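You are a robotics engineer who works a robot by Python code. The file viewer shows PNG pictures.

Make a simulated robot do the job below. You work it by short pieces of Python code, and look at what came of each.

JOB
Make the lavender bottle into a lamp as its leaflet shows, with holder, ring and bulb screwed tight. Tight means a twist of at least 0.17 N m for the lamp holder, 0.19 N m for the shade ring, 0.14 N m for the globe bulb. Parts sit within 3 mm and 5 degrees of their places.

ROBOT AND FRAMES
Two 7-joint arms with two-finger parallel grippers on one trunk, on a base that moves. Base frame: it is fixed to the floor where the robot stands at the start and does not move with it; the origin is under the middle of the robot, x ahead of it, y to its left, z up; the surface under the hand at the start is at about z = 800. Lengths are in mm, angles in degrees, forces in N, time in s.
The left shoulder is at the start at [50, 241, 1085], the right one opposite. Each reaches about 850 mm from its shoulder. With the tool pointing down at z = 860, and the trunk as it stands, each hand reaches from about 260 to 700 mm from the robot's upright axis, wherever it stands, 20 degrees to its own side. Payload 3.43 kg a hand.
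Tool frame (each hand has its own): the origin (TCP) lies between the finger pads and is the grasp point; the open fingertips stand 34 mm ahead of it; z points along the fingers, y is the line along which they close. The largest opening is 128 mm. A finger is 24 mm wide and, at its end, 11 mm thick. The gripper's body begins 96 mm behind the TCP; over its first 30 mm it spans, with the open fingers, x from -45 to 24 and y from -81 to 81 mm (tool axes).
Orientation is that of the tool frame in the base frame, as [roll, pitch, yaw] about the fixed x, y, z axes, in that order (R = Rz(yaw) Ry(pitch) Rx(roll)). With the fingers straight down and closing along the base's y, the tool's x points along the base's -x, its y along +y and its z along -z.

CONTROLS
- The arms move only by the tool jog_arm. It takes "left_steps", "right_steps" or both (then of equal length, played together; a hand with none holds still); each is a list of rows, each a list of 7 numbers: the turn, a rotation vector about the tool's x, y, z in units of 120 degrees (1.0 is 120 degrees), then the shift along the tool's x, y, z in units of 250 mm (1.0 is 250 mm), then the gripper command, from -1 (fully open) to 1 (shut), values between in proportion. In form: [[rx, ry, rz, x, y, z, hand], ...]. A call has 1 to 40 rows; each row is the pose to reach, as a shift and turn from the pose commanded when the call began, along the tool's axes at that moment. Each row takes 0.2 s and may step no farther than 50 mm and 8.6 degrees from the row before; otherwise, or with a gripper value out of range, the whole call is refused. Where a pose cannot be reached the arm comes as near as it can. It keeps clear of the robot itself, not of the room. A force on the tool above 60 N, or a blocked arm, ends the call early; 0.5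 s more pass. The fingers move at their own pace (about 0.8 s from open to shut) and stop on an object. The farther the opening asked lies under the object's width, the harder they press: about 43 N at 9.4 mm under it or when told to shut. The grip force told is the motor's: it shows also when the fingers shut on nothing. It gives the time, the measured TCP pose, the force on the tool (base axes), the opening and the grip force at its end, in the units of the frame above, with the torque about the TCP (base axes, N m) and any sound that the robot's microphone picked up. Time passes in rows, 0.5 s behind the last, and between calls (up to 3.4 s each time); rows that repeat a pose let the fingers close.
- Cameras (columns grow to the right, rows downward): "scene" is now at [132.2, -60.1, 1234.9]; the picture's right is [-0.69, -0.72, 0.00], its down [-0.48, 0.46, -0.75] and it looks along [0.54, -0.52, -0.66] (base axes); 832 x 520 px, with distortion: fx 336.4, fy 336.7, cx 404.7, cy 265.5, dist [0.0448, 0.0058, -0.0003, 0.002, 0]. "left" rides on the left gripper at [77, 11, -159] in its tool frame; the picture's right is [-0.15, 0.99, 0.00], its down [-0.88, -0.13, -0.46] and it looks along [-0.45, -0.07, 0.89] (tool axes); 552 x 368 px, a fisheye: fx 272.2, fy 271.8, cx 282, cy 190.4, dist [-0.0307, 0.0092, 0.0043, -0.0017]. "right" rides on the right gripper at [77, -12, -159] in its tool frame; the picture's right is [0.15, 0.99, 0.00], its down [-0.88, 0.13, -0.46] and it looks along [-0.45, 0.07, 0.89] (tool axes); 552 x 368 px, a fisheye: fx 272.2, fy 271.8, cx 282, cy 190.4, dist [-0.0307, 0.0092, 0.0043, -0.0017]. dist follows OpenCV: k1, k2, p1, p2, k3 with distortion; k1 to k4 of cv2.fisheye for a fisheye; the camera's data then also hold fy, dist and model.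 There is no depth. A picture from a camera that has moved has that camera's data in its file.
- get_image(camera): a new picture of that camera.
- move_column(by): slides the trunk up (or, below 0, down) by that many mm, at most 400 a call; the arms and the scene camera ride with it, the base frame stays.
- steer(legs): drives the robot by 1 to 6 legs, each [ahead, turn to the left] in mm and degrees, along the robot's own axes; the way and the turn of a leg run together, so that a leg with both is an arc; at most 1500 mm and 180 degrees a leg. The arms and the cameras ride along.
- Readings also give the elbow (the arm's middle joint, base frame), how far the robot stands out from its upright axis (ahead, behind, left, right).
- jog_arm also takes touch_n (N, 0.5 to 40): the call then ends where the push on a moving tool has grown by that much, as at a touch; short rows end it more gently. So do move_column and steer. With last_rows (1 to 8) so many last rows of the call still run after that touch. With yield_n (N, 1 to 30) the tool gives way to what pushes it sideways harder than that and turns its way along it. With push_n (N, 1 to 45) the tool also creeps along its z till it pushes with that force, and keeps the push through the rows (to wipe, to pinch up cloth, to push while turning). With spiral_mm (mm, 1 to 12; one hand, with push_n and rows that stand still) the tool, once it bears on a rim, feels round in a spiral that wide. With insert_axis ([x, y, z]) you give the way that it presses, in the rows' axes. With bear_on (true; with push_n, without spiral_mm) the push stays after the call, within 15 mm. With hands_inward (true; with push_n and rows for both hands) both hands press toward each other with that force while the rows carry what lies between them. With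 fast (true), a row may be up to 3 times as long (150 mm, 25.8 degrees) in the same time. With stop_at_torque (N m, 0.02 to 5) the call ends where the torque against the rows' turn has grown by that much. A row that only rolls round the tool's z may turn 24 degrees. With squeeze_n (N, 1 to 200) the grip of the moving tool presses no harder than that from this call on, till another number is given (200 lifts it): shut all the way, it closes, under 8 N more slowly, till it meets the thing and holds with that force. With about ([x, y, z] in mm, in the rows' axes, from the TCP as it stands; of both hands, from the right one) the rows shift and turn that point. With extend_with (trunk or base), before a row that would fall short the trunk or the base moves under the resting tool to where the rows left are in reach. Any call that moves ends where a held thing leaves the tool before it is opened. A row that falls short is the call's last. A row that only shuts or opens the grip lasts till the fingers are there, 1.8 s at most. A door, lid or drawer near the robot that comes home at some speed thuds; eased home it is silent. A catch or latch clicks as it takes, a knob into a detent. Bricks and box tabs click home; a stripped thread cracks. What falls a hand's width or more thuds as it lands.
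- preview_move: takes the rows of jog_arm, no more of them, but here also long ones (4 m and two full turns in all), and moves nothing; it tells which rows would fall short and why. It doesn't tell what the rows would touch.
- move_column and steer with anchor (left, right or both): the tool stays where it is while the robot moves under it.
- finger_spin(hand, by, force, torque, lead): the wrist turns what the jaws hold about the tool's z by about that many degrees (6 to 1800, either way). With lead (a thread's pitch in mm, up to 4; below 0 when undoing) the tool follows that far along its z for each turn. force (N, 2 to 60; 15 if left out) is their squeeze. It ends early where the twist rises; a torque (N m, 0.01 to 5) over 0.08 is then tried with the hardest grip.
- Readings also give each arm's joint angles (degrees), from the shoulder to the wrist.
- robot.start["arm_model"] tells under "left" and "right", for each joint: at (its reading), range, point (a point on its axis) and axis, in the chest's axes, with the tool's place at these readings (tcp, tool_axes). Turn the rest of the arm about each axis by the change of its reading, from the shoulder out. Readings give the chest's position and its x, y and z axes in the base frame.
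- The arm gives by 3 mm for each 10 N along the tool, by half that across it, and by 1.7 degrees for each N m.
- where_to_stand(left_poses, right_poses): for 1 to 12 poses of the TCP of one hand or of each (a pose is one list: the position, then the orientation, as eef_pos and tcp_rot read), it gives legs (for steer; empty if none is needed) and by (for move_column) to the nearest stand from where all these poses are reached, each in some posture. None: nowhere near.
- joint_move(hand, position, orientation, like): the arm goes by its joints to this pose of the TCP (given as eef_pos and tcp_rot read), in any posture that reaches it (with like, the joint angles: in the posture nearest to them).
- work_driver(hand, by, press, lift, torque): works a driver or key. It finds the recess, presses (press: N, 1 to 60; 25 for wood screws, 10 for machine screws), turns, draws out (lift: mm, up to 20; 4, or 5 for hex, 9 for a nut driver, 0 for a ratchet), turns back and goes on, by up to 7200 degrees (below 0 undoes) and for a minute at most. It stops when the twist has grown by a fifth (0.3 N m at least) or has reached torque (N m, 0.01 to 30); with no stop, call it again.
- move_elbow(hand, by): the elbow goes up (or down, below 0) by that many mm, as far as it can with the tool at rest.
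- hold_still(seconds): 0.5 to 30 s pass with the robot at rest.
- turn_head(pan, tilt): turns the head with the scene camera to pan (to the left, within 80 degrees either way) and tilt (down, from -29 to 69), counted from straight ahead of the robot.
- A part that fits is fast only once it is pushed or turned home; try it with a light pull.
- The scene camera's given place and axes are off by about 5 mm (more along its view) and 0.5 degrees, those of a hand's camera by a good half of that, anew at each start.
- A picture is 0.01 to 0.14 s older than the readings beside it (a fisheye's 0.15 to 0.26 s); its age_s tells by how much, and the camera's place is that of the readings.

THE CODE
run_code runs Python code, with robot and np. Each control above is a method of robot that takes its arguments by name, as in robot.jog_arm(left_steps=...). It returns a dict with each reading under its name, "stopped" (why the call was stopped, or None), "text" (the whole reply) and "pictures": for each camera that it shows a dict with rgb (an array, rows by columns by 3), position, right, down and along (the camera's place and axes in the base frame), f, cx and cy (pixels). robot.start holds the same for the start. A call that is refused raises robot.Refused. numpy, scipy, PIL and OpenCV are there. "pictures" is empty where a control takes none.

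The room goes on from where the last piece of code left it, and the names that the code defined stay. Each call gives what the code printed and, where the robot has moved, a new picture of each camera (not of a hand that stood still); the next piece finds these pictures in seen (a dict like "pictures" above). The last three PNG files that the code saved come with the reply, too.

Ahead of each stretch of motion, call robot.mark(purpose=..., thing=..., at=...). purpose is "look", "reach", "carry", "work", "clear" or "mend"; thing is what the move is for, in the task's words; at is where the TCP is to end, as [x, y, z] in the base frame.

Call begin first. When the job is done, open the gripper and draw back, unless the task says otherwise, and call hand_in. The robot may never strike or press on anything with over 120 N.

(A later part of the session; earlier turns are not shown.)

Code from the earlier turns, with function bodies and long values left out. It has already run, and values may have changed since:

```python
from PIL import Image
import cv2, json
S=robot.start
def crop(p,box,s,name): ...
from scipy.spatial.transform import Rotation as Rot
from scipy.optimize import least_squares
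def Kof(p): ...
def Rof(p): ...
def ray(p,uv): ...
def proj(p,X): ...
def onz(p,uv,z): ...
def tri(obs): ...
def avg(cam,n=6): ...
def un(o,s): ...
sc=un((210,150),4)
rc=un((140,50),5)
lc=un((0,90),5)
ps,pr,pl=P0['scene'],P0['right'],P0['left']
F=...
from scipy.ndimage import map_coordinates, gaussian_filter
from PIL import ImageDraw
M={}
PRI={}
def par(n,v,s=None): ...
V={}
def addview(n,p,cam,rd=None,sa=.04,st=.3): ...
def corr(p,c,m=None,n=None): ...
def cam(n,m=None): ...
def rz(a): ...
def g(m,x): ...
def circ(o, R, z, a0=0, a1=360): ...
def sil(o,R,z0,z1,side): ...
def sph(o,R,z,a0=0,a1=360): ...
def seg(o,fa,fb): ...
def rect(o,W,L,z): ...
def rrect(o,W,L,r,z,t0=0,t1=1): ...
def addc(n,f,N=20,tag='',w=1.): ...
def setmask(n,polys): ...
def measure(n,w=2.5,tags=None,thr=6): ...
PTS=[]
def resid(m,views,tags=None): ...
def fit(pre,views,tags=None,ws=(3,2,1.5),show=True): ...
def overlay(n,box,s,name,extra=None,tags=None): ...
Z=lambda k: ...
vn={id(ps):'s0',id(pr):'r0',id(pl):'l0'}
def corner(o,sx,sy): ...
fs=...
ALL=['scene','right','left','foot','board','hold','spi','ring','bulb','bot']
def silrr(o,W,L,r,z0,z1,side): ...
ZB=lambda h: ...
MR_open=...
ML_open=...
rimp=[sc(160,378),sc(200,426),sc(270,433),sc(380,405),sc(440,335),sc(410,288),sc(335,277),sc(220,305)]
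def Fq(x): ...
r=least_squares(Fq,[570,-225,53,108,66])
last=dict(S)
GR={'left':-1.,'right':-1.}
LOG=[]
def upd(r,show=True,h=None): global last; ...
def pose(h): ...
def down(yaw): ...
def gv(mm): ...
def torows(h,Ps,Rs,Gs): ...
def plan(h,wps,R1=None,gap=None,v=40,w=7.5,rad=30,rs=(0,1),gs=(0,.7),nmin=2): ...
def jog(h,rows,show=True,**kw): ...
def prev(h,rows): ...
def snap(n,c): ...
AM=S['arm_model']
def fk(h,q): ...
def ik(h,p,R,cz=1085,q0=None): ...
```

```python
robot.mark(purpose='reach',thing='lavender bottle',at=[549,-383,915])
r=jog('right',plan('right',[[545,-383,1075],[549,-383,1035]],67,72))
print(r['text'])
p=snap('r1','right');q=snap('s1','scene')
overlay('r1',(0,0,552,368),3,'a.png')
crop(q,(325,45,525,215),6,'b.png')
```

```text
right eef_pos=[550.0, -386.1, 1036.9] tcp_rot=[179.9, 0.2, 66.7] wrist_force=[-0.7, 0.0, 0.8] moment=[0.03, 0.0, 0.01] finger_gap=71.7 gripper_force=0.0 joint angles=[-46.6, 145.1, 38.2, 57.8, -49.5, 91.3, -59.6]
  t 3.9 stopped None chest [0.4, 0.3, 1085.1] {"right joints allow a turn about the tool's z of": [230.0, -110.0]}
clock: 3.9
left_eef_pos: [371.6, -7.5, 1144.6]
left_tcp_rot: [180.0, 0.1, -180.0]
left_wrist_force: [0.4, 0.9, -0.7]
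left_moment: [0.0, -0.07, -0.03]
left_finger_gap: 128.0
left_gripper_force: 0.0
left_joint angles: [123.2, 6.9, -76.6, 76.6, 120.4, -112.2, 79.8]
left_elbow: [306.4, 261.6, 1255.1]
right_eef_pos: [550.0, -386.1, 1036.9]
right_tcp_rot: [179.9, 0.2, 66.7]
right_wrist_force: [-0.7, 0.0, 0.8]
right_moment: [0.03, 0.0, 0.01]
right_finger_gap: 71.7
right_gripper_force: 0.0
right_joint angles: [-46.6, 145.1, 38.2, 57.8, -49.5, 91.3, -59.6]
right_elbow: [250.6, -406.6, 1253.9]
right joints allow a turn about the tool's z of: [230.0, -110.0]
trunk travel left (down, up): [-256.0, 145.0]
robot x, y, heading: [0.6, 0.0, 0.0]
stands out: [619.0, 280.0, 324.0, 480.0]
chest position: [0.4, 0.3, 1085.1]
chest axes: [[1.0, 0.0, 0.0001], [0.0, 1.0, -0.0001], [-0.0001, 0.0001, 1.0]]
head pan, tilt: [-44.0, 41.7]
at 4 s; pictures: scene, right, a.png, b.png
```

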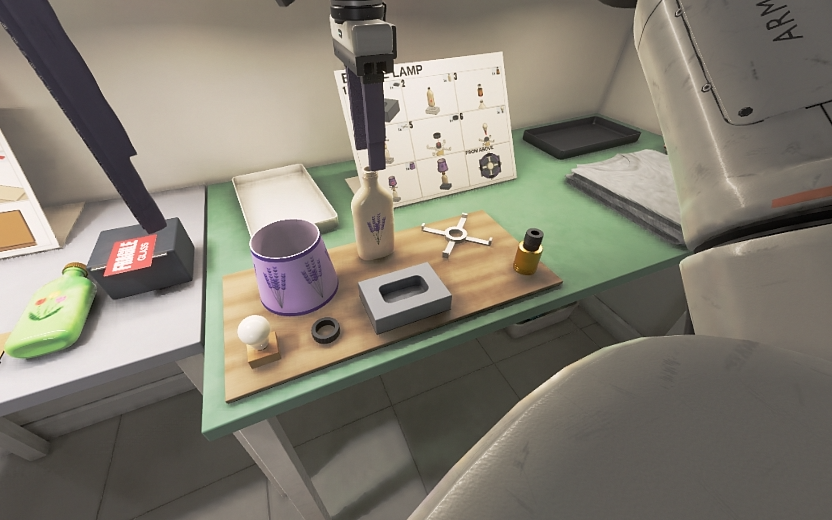

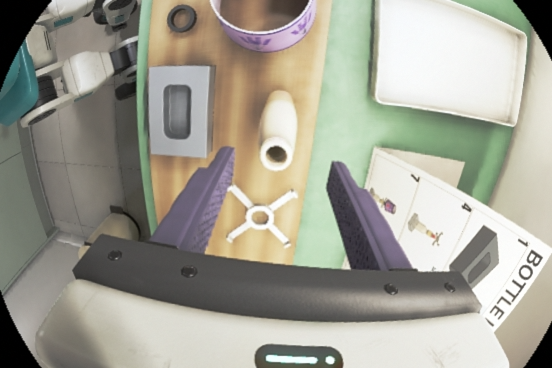

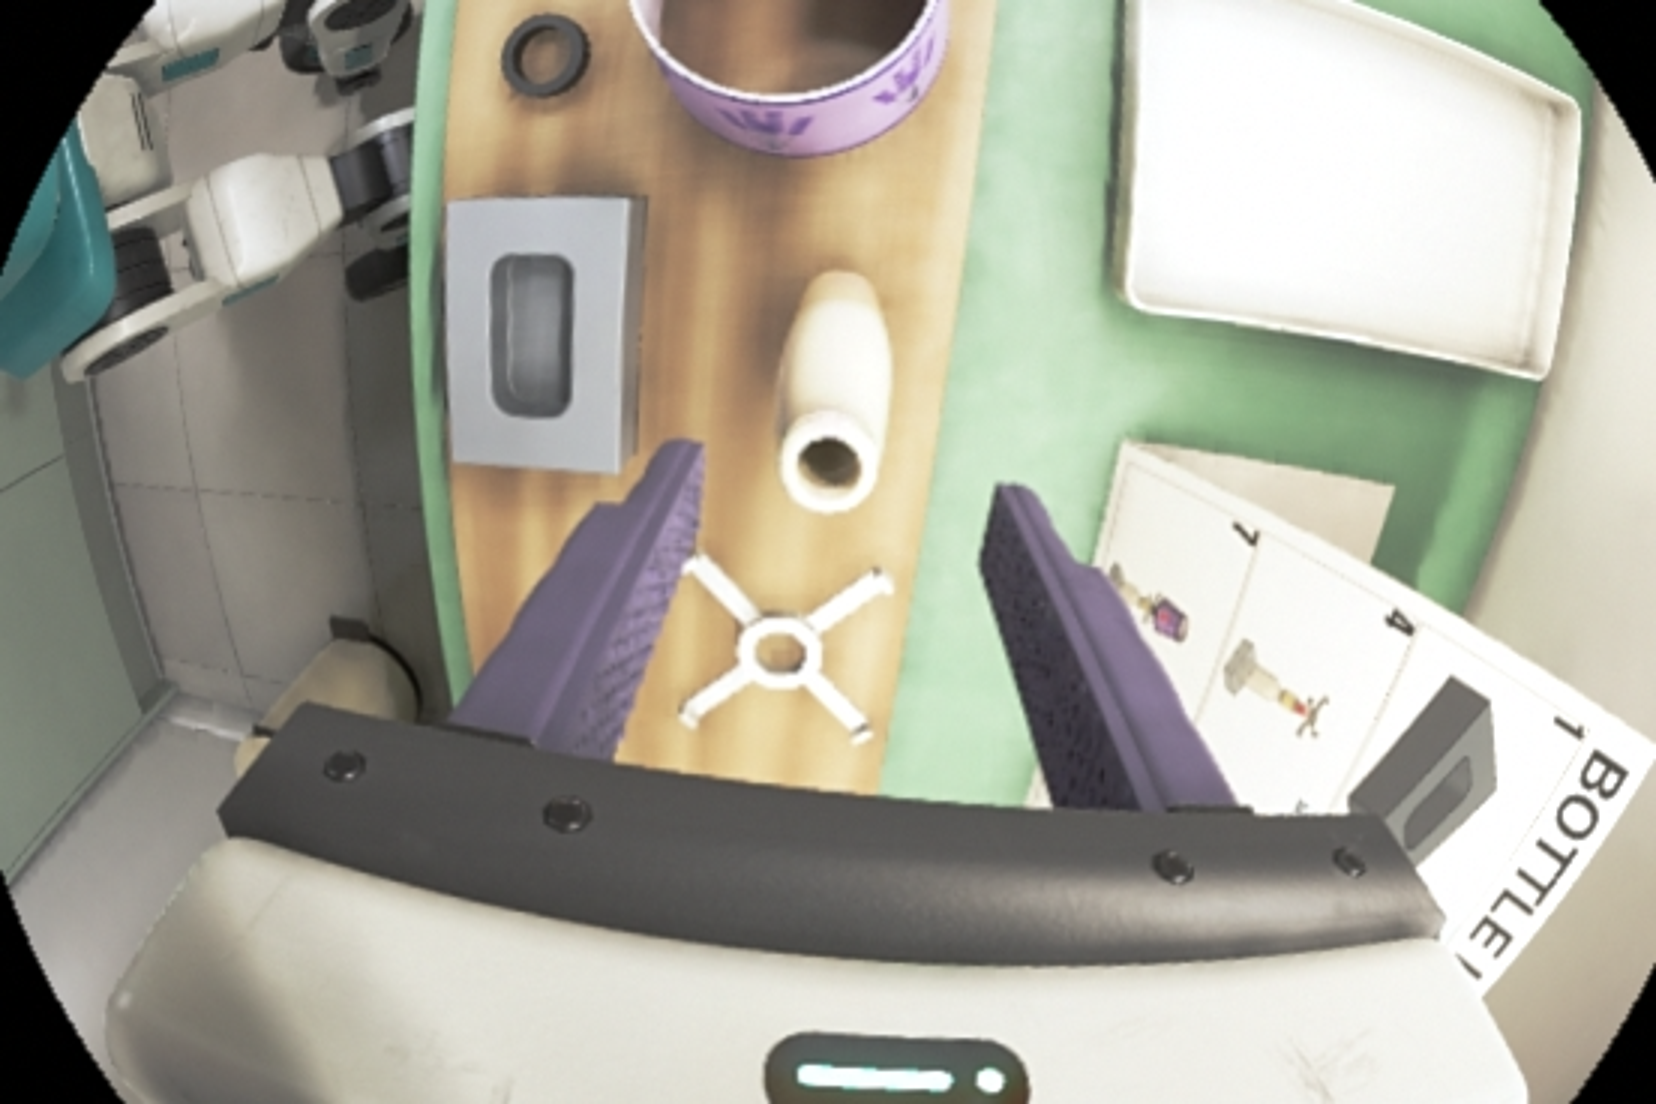

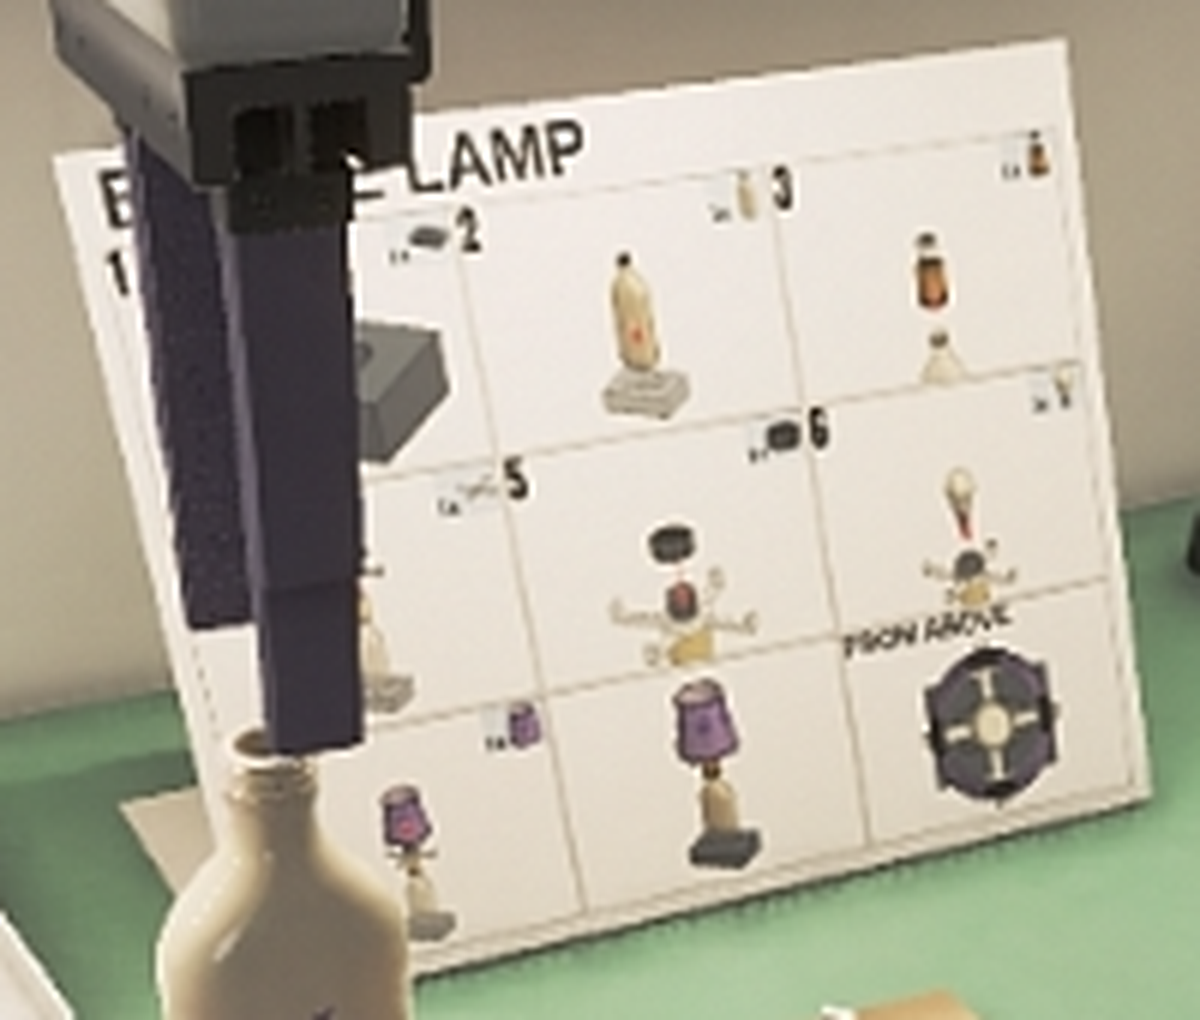

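```python
def fmask(n):
    v=V[n]; rd=v['rd']; h=v['cam']; p0=np.array(rd[h+'_eef_pos']);R=Rot.from_euler('xyz',rd[h+'_tcp_rot'],degrees=True);gp=rd[h+'_finger_gap']/2
    P=[[(0,368),(70,270),(100,232),(200,250),(300,262),(465,268),(552,368)]]
    for s in (1,-1):
        pts=[[x,s*(gp+y),z] for x in(-12.5,12.5) for y,z in [(0,34),(11,34),(18,5),(0,-96),(22,-96)]]
        u=proj(cam(n),p0+R.apply(pts)); P.append(cv2.convexHull(u.astype(np.float32)).reshape(-1,2))
    setmask(n,P)
def tp(n,X,h='right'):
    rd=V[n]['rd']; return np.array(rd[h+'_eef_pos'])+Rot.from_euler('xyz',rd[h+'_tcp_rot'],degrees=True).apply(X)
for n in ['s0','r0','l0']: V[n]['rd']={k:v for k,v in S.items() if k!='pictures'}
fmask('r1');n='r1'
addc(n,rect('foot','foot.W','foot.L','foot.z'),14,'foot'); addc(n,rrect('foot','foot.w','foot.l','foot.r','foot.z'),36,'foot')
addc(n,circ('spi','spi.Ri',Z('spi.h')),16,'spi')
addc(n,circ('ring','ring.Ro',Z('ring.h'),100,260),10,'ring');addc(n,circ('ring','ring.Ro','board.z',-80,80),10,'ring');addc(n,circ('ring','ring.Ri',Z('ring.h'),-70,70),8,'ring')
addc(n,circ('sh','sh.Rb','board.z',-70,70),24,'sh');addc(n,circ('sh',lambda m:m['sh.Rt']-2,Z('sh.h'),-70,70),24,'sh')
b=rect('board','board.W','board.L','board.z');addc(n,b[1],30,'board')
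addc(n,seg('board',lambda m:(-m['board.W']/2,90,m['board.z']),lambda m:(-m['board.W']/2,180,m['board.z'])),10,'board')
addc(n,circ('bot','bot.ri',Z('bot.h')),20,'bot');addc(n,circ('bot','bot.Ro',Z('bot.h'),110,250),14,'bot')
V['s0']['curves']=[c for c in V['s0']['curves'] if not(c['tag']=='bot' and len(c['t'])==14)]
c3=un((0,0),3)
PTS+= [('r1',fs['mouth'],c3(829,461),1,'pt'),('r1',fs['spider'],c3(779,653),1,'pt'),('r1',fs['A'],c3(629,197),1,'pt'),('r1',fs['B'],c3(620,474),1,'pt'),('r1',fs['C'],c3(453,460),1,'pt'),('r1',fs['D'],c3(446,203),1,'pt')]
VW=['s0','r0','l0','r1']
fit(ALL+VW,VW,ws=(0,2.5,1.5,1.5))
def fing(n,h='right'):
    gp=V[n]['rd'][h+'_finger_gap']/2
    return [tp(n,[[12,s*gp,-60],[12,s*gp,34],[12,s*(gp+11),34],[-12,s*(gp+11),34],[-12,s*gp,34],[12,s*gp,34],[-12,s*gp,34],[-12,s*gp,-60]],h) for s in (1,-1)]
overlay('r1',(130,0,400,270),5,'a.png',fing('r1')+[rrect('bot','bot.w','bot.l','bot.r',ZB(z)) for z in (0,125)])
overlay('s1',(330,100,430,280),7,'b.png',fing('s1')+[rrect('bot','bot.w','bot.l','bot.r',ZB(z)) for z in (0,125)])
overlay('r0',(140,120,420,280),5,'c.png',fing('r0')+[rrect('bot','bot.w','bot.l','bot.r',ZB(z)) for z in (0,125)])
```

```text
cost 60.5 n 1304 | scene.r0=0.06±0.14, scene.t0=3.91±1.80, scene.r1=-0.40±0.16, scene.t1=-2.39±2.47, scene.r2=0.34±0.14, scene.t2=6.76±2.12, right.r0=0.17±0.11, right.t0=-0.16±1.14, right.r1=0.14±0.13, right.t1=-0.96±1.53, right.r2=0.18±0.17, right.t2=1.04±1.91, left.r0=-0.01±0.16, left.t0=1.30±2.16, left.r1=0.31±0.14, left.t1=3.21±1.96, left.r2=-0.03±0.16, left.t2=-1.07±2.10, foot.x=416.87±0.57, foot.y=-331.62±0.73, foot.a=-20.83±0.23, foot.W=89.01±0.50, foot.L=129.32±0.67, foot.z=839.76±2.94, foot.w=41.83±0.42, foot.l=77.82±0.70, foot.r=12.09±1.08, board.x=478.13±0.60, board.y=-354.79±0.75, board.a=-20.84±0.18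, board.W=259.90±1.31, board.L=562.29±2.65, board.z=805.14±3.13, hold.x=322.87±0.79, hold.y=-553.64±0.80, hold.R1=20.34±0.31, hold.h1=51.26±0.88, hold.R2=13.84±0.33, hold.h2=80.99±0.82, hold.r=6.48±0.38, spi.x=474.43±0.63, spi.y=-536.30±0.81, spi.Ro=23.00±50.00, spi.Ri=13.95±0.32, spi.h=12.31±0.85, ring.x=455.91±0.92, ring.y=-201.50±1.30, ring.Ro=20.63±0.28, ring.Ri=14.87±0.33, ring.h=13.33±0.74, bulb.x=488.87±1.54, bulb.y=-116.78±1.69, bulb.z=859.57±3.24, bulb.R=20.38±0.32, bot.x=547.84±0.81, bot.y=-380.72±0.78, bot.h=181.32±1.13, sh.x=573.16±1.09, sh.y=-224.87±1.25, sh.Rb=66.95±0.42, sh.Rt=52.54±0.34, sh.h=110.02±0.81, bot.a=-9.22±10.60, bot.w=36.84±1.98, bot.l=72.47±1.78, bot.r=12.29±1.94, bot.ri=7.32±0.23, bot.Ro=14.27±0.35
at 4 s; pictures: a.png, b.png, c.png
```

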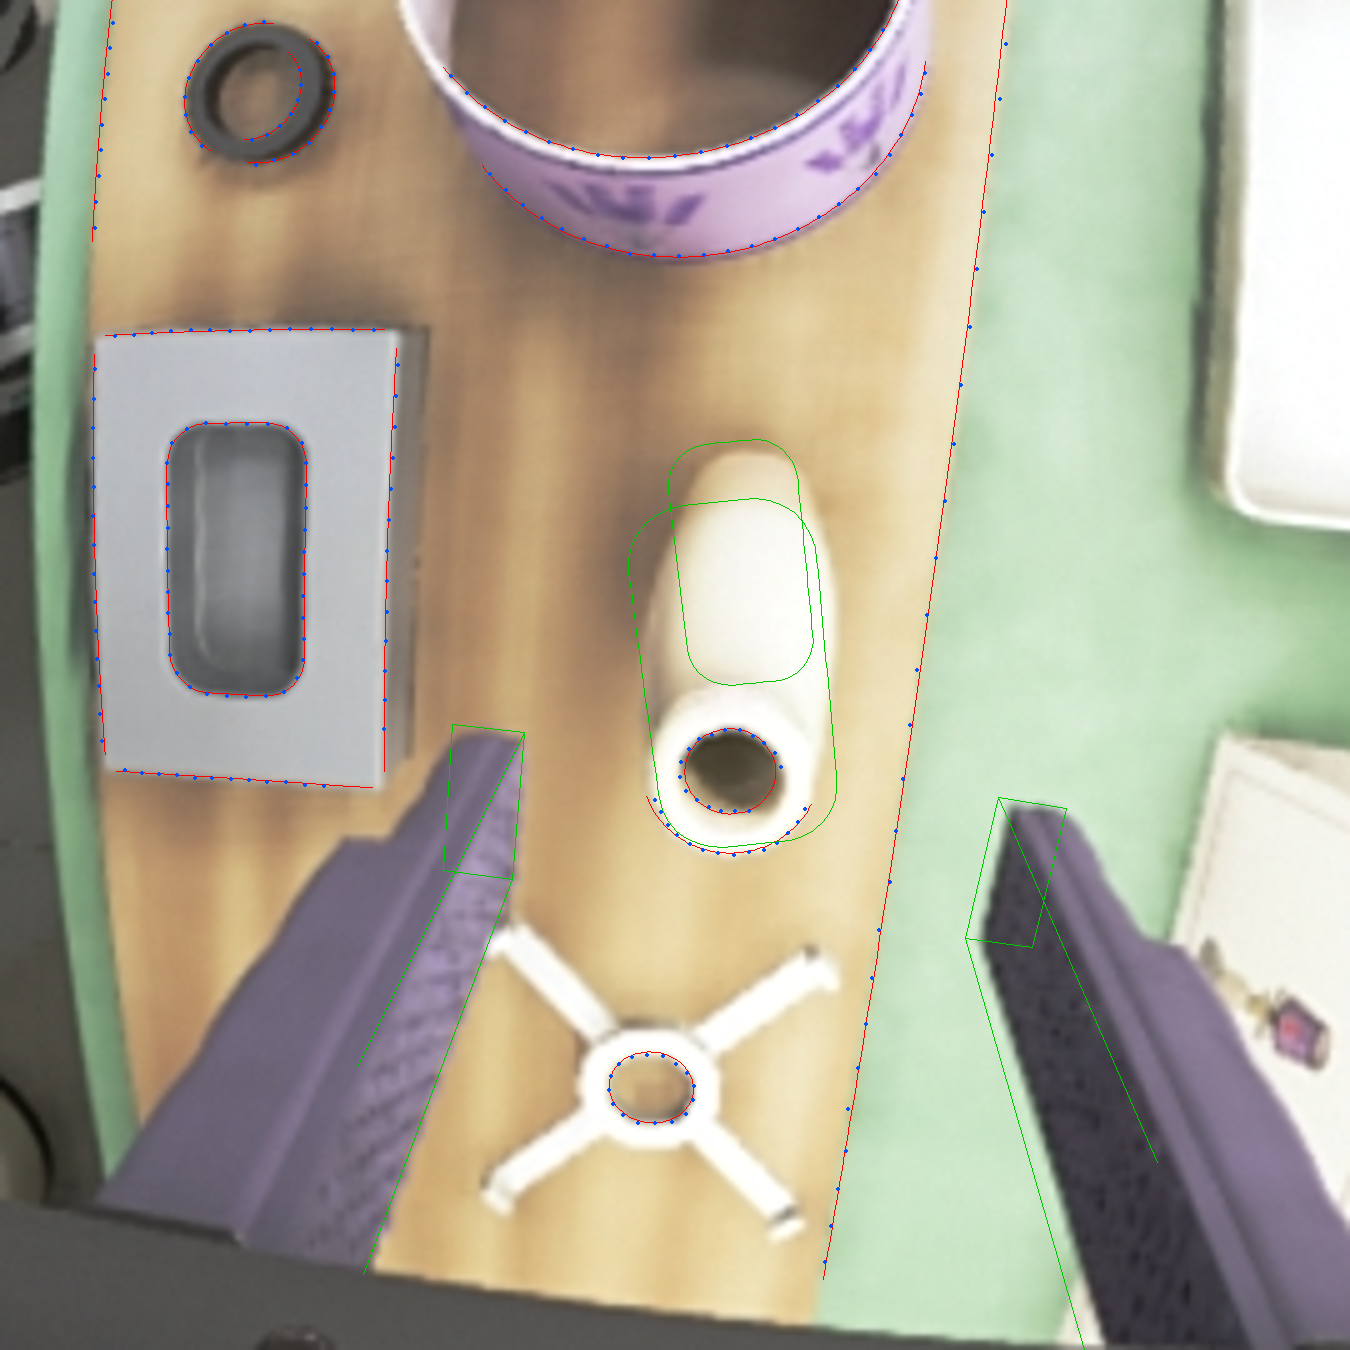

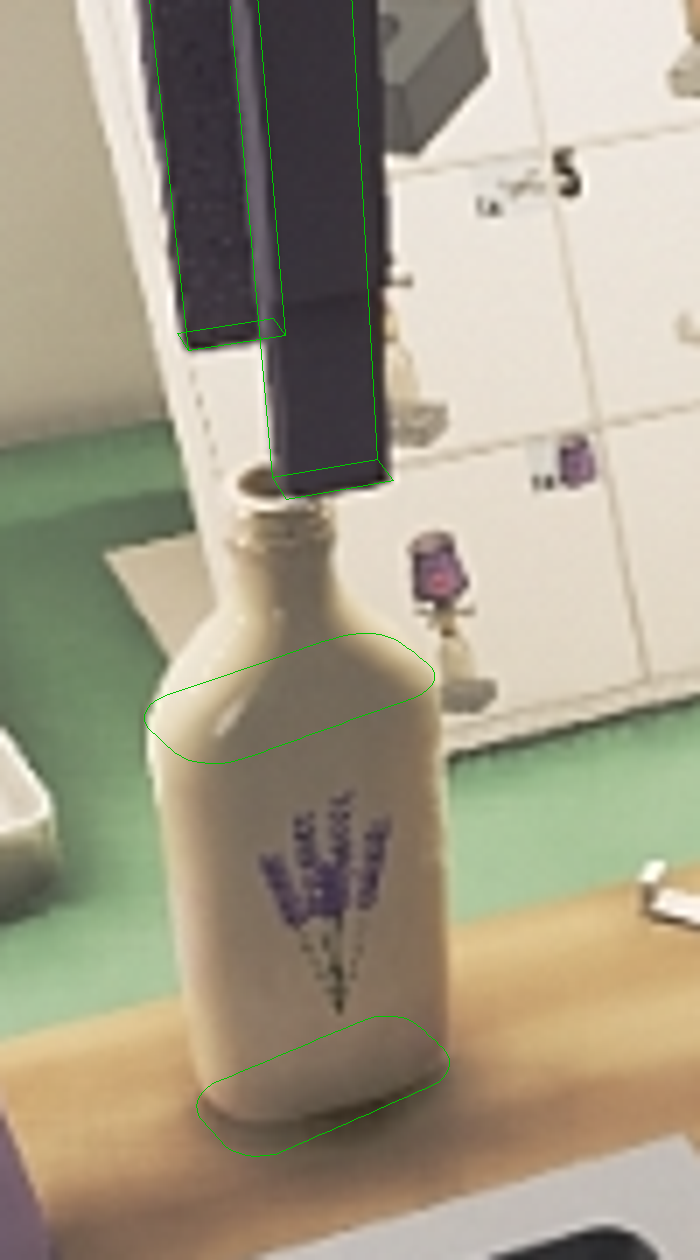

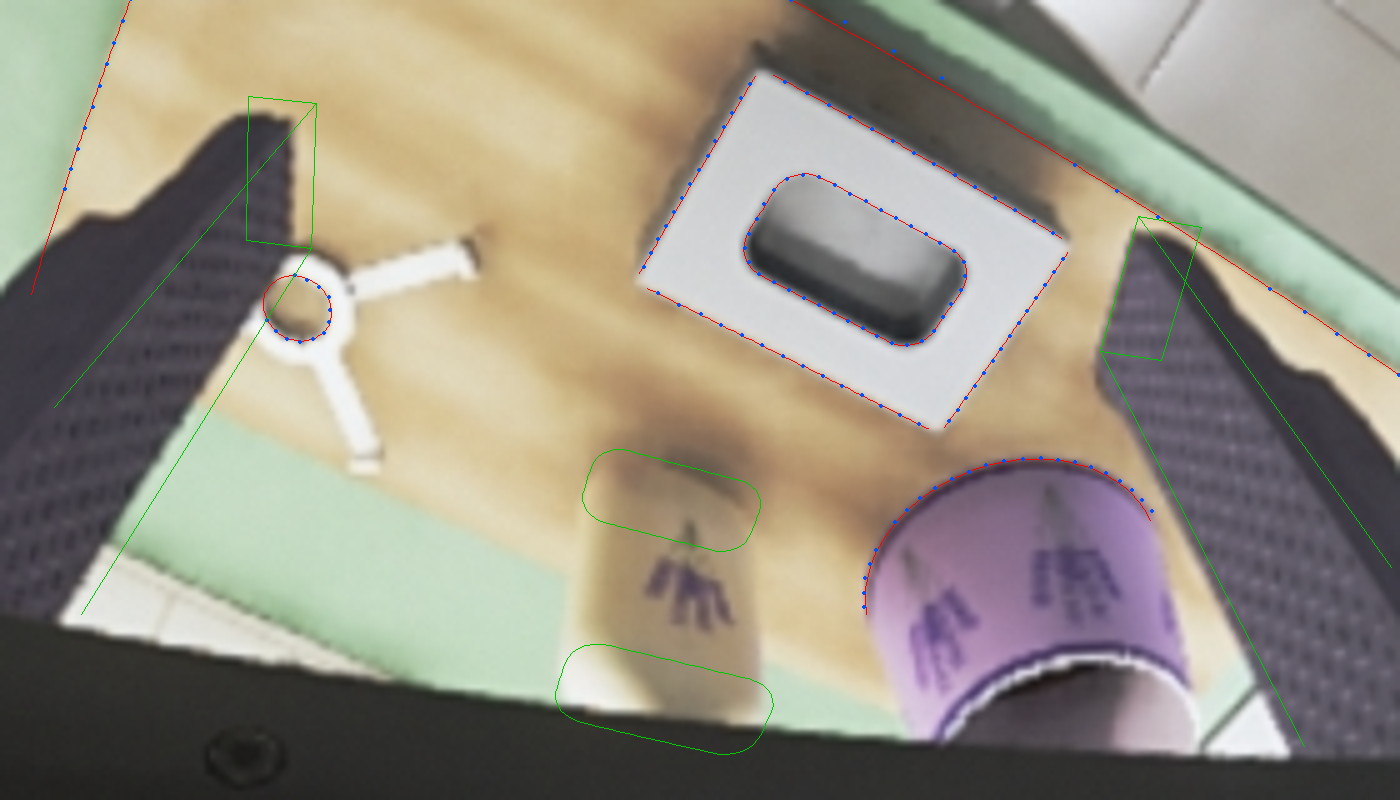

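```python
def se(m,a,o='bot',k=1):
    e=2/m['bot.n'];return np.c_[k*m['bot.w']/2*np.sign(np.cos(a))*abs(np.cos(a))**e,k*m['bot.l']/2*np.sign(np.sin(a))*abs(np.sin(a))**e]@rz(m[o+'.a'])[:2,:2].T+[m[o+'.x'],m[o+'.y']]
def sec(z,a0=0,a1=360,o='bot'): return lambda m,cp,t: np.c_[se(m,np.radians(a0+(a1-a0)*t),o),np.full(len(t),g(m,z))]
def silse(z0,z1,side,o='bot'):
    def f(m,cp,t):
        Q=se(m,np.linspace(0,2*np.pi,1440),o);e=Q-cp[:2];e0=np.array([m[o+'.x'],m[o+'.y']])-cp[:2]
        q=Q[np.argmax(-side*np.arctan2(e0[0]*e[:,1]-e0[1]*e[:,0],e@e0))]
        return np.c_[np.full(len(t),q[0]),np.full(len(t),q[1]),g(m,z0)+(g(m,z1)-g(m,z0))*t]
    return f
par('bot.n',2.6,.5);par('bot.a',-21,10);par('bot.w',36,4);par('bot.l',71,4);par('bot.hs',122,6)
V['s0']['curves']=[c for c in V['s0']['curves'] if not(c['tag']=='bot' and len(c['t'])==16)]
addc('s0',[silse(ZB(8),ZB(115),s) for s in (1,-1)],16,'bot');addc('s0',sec(ZB(2),110,220),12,'bot',.5)
addc('r0',[silse(ZB(30),ZB(115),s) for s in (1,-1)],10,'bot')
addc('r1',sec(ZB(4),45,135),12,'bot');addc('r1',sec(Z('bot.hs'),-15,45),12,'bot');addc('r1',sec(Z('bot.hs'),135,180),12,'bot')
fit(['bot'],VW,['bot'],ws=(3,2,2))
overlay('r1',(230,70,330,190),10,'a.png',[sec(ZB(4)),sec(Z('bot.hs'))])
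overlay('s0',(330,150,430,280),8,'b.png',[sec(ZB(4)),sec(Z('bot.hs'))])
```

```text
cost 13.1 n 145 | bot.x=547.87±0.21, bot.y=-381.04±0.30, bot.h=181.05±0.54, bot.a=-21.82±1.20, bot.w=38.71±0.90, bot.l=73.18±0.86, bot.r=12.00±2.00, bot.ri=7.48±0.26, bot.Ro=14.11±0.33, bot.n=2.39±0.20, bot.hs=121.54±5.07
at 4 s; pictures: a.png, b.png
```

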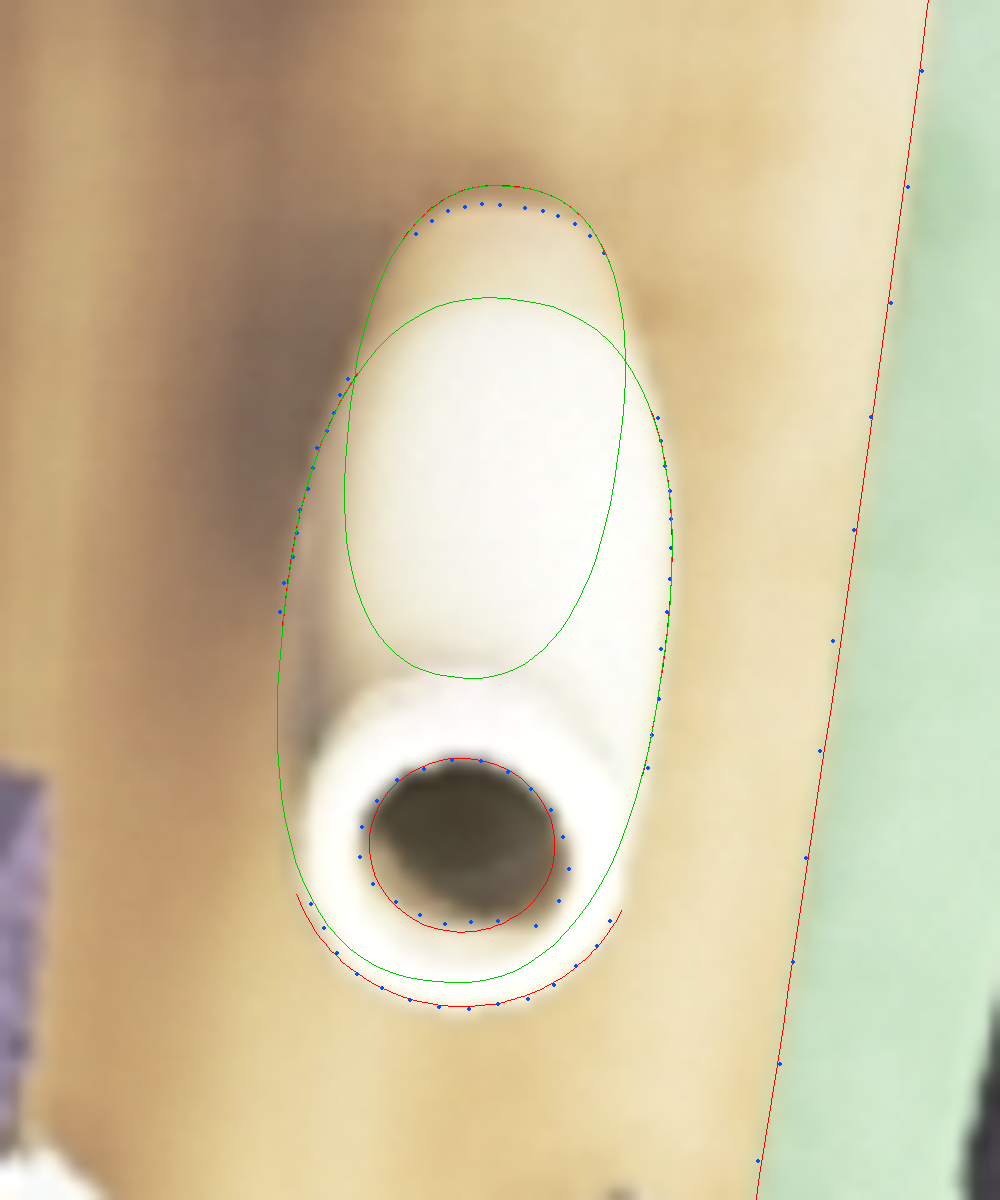

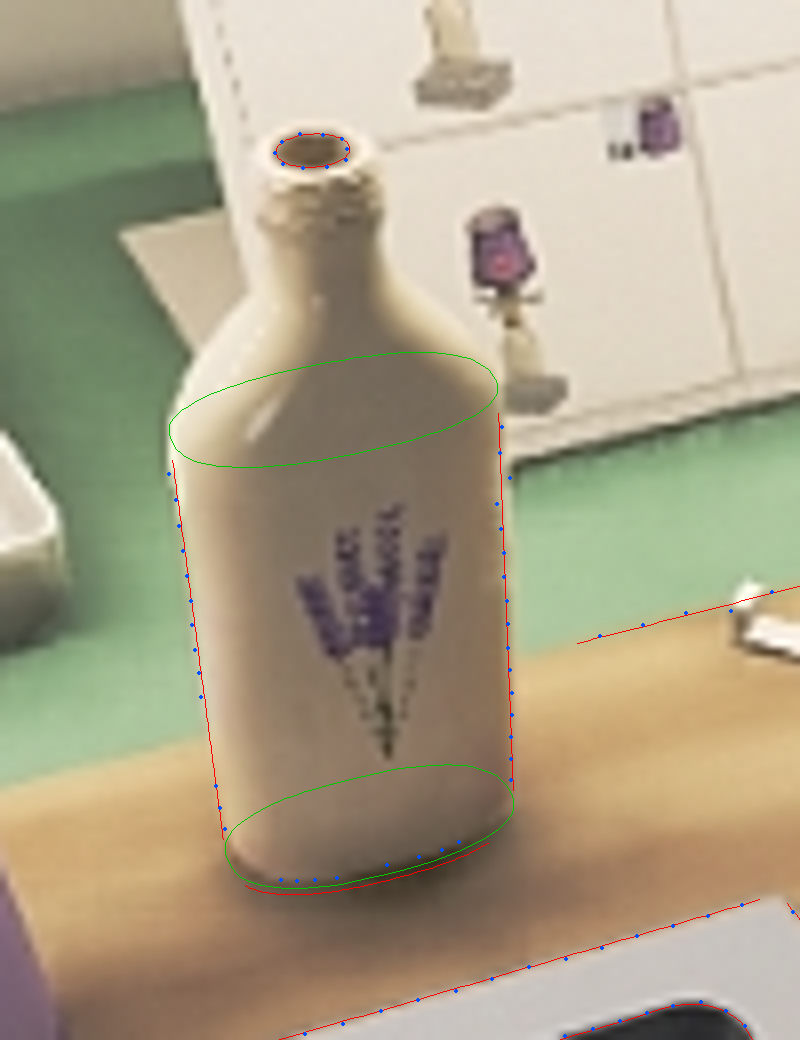

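```python
rows=plan('right',[[548,-381.2,1000],[547.9,-381,914]],69,v=35,rs=(0,.4))
r=jog('right',rows)
p=snap('r2','right')
def hold(h,gap,n=1): return [[0,0,0,0,0,0,gv(gap)]]*n
e=pose('right')[0]-[547.9,-381,914];print(e)
if np.linalg.norm(e[:2])<2:
    r=jog('right',hold('right',0),squeeze_n=25)
p=snap('r3','right')
overlay('r2',(130,0,430,280),4,'a.png',fing('r2')+[sec(Z('bot.hs')),circ('bot','bot.Ro',Z('bot.h'))])
overlay('r3',(130,0,430,280),4,'b.png',fing('r3')+[sec(Z('bot.hs')),circ('bot','bot.Ro',Z('bot.h'))])
```

```text
right eef_pos=[547.5, -380.4, 910.6] tcp_rot=[180.0, 0.0, 69.0] wrist_force=[-0.7, -0.4, -0.3] moment=[0.05, -0.03, 0.0] finger_gap=71.7 gripper_force=0.0 joint angles=[-53.8, 140.9, 34.6, 70.9, -52.8, 73.9, -56.4]
  t 5.6 stopped None chest [0.5, 0.2, 1085.1] {"right joints allow a turn about the tool's z of": [230.0, -120.0]}
[-0.4  0.6 -3.4]
right eef_pos=[547.3, -380.4, 910.6] tcp_rot=[179.9, 0.0, 69.0] wrist_force=[0.2, 0.8, -0.1] moment=[0.06, 0.0, -0.01] finger_gap=38.0 gripper_force=25.5 joint angles=[-53.7, 140.9, 34.6, 71.0, -52.8, 73.8, -56.4]
  t 7.3 stopped None chest [0.5, 0.2, 1085.1] {'left_mean force': [0.05, 0.02, -0.16], 'right_mean force': [-0.03, 0.13, 0.17], "right joints allow a turn about the tool's z of": [230.0, -120.0]}
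at 7 s; pictures: scene, right, a.png, b.png
```

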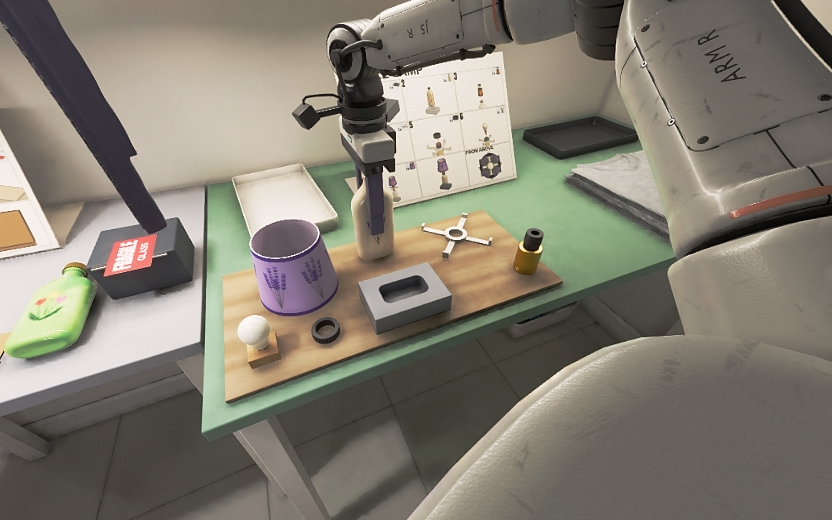

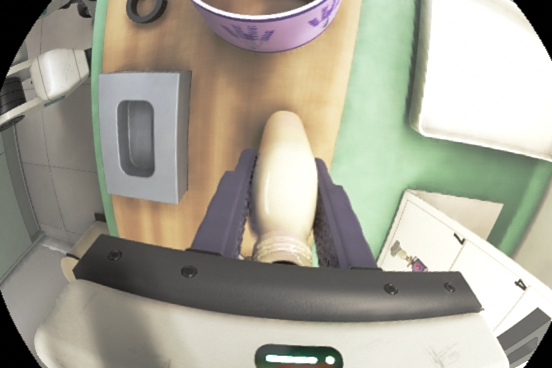

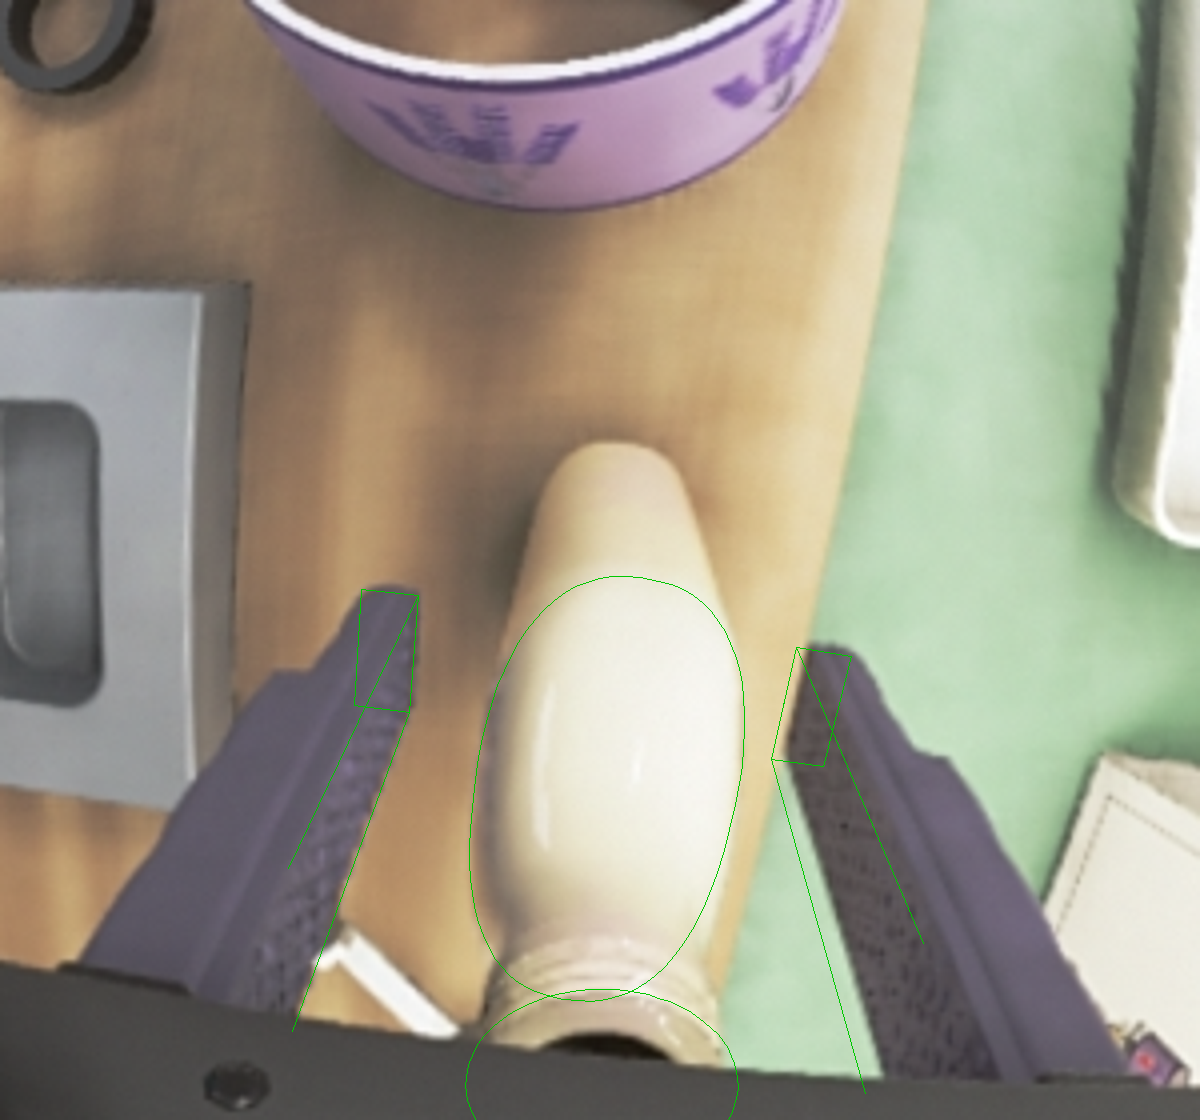

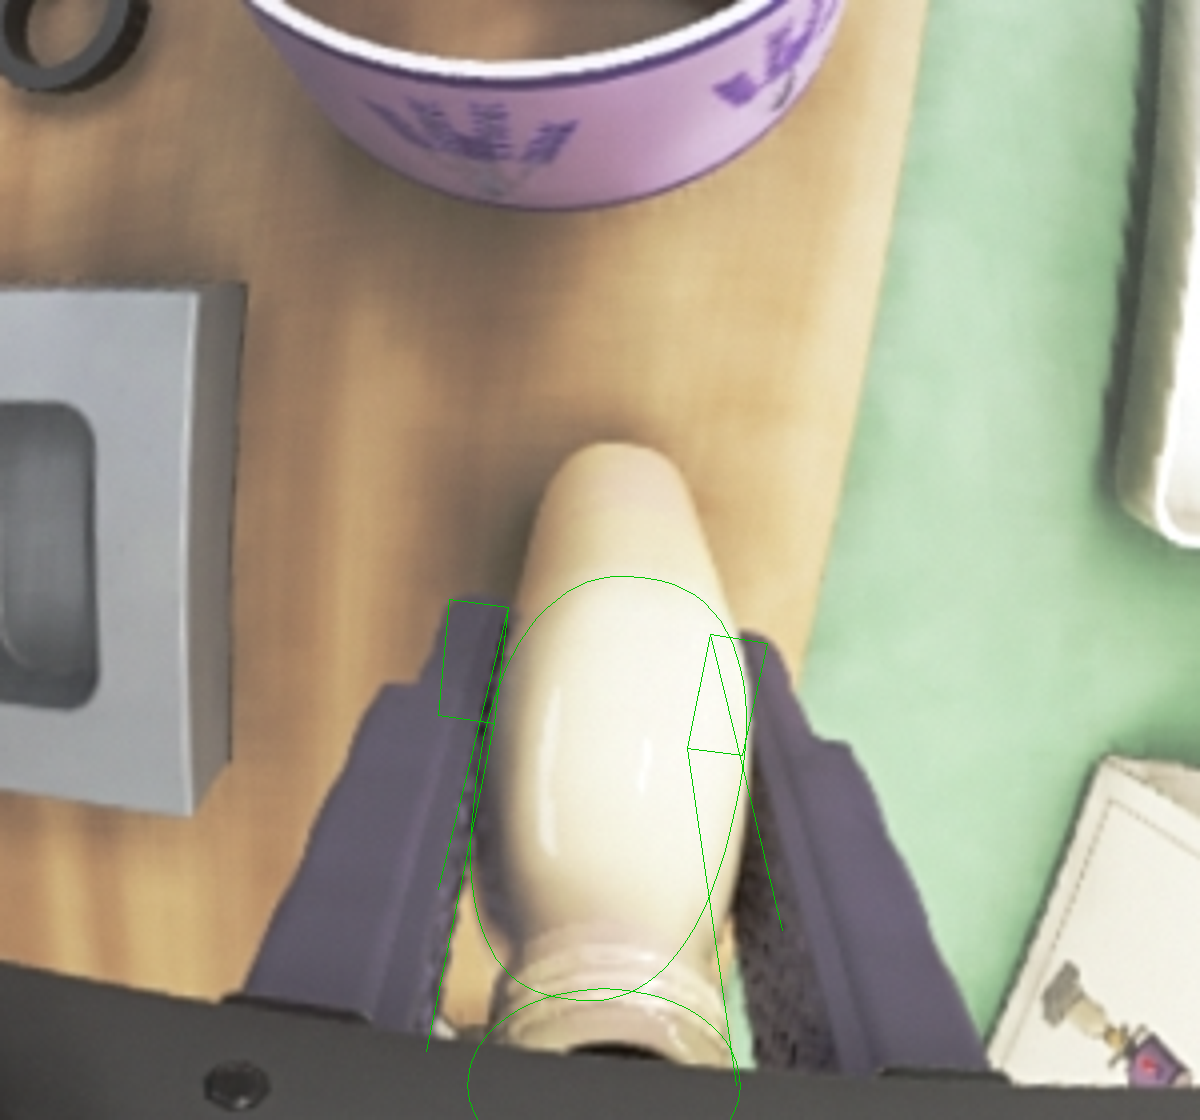

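```python
n='r2';fmask(n)
addc(n,rect('foot','foot.W','foot.L','foot.z'),14,'foot'); addc(n,rrect('foot','foot.w','foot.l','foot.r','foot.z'),36,'foot')
addc(n,circ('ring','ring.Ro',Z('ring.h'),100,260),10,'ring');addc(n,circ('ring','ring.Ro','board.z',-80,80),10,'ring');addc(n,circ('ring','ring.Ri',Z('ring.h'),-70,70),8,'ring')
addc(n,circ('sh','sh.Rb','board.z',-60,60),24,'sh');addc(n,circ('sh',lambda m:m['sh.Rt']-2,Z('sh.h'),-70,70),24,'sh')
addc(n,rect('board','board.W','board.L','board.z')[1],30,'board')
VW.append('r2');fit(ALL+VW,VW,ws=(3,1.5))
robot.mark(purpose='carry',thing='lavender bottle',at=[M['foot.x'],M['foot.y'],918])
r=jog('right',plan('right',[[547.4,-380.4,966],[M['foot.x'],M['foot.y'],968],[M['foot.x'],M['foot.y'],955]],69.1,v=30,rad=35)+[])
p=snap('r4','right');q=snap('s4','scene')
ex=rect('foot','foot.W','foot.L','foot.z')+[rrect('foot','foot.w','foot.l','foot.r','foot.z')]
overlay('r4',(180,40,400,280),5,'a.png',ex)
overlay('s4',(330,150,480,345),6,'b.png',ex+fing('s4'))
```

```text
cost 74.4 n 1500 | scene.r0=0.06±0.13, scene.t0=4.10±1.79, scene.r1=-0.42±0.16, scene.t1=-1.48±2.13, scene.r2=0.33±0.14, scene.t2=6.02±1.81, right.r0=0.20±0.10, right.t0=0.61±0.92, right.r1=0.07±0.12, right.t1=-1.13±1.33, right.r2=0.16±0.16, right.t2=0.88±1.89, left.r0=0.02±0.16, left.t0=2.14±1.66, left.r1=0.31±0.14, left.t1=2.88±1.90, left.r2=-0.04±0.16, left.t2=-1.29±2.06, foot.x=416.76±0.55, foot.y=-331.47±0.56, foot.a=-20.79±0.22, foot.W=89.25±0.37, foot.L=129.59±0.47, foot.z=838.61±2.44, foot.w=41.88±0.32, foot.l=77.98±0.52, foot.r=11.91±0.87, board.x=478.07±0.55, board.y=-354.61±0.63, board.a=-20.81±0.18, board.W=260.42±0.92, board.L=563.55±1.76, board.z=804.07±2.57, hold.x=322.56±0.67, hold.y=-553.90±0.71, hold.R1=20.37±0.30, hold.h1=51.38±0.86, hold.R2=13.91±0.32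, hold.h2=81.15±0.76, hold.r=6.51±0.38, spi.x=474.47±0.60, spi.y=-536.48±0.72, spi.Ro=23.00±50.00, spi.Ri=13.99±0.31, spi.h=12.33±0.83, ring.x=455.50±0.91, ring.y=-200.82±0.92, ring.Ro=20.56±0.26, ring.Ri=14.91±0.30, ring.h=13.81±0.69, bulb.x=488.83±1.52, bulb.y=-116.07±1.20, bulb.z=858.50±2.86, bulb.R=20.44±0.31, bot.x=548.21±0.63, bot.y=-380.80±0.67, bot.h=181.45±0.87, sh.x=573.16±0.95, sh.y=-224.16±0.94, sh.Rb=66.88±0.34, sh.Rt=52.71±0.29, sh.h=110.38±0.69, bot.a=-22.00±1.22, bot.w=38.82±0.92, bot.l=73.54±0.87, bot.r=12.00±2.00, bot.ri=7.40±0.23, bot.Ro=14.30±0.33, bot.n=2.38±0.20, bot.hs=121.91±5.13
right eef_pos=[418.2, -332.0, 956.6] tcp_rot=[-179.8, -0.2, 69.6] wrist_force=[-0.7, 0.3, -2.5] moment=[0.03, -0.01, -0.03] finger_gap=38.0 gripper_force=25.2 joint angles=[-29.2, 128.1, 30.5, 106.9, -59.1, 76.9, -36.9]
  t 9.4 stopped None chest [0.5, 0.1, 1084.5] {"right joints allow a turn about the tool's z of": [220.0, -140.0]}
at 9 s; pictures: scene, right, a.png, b.png
```

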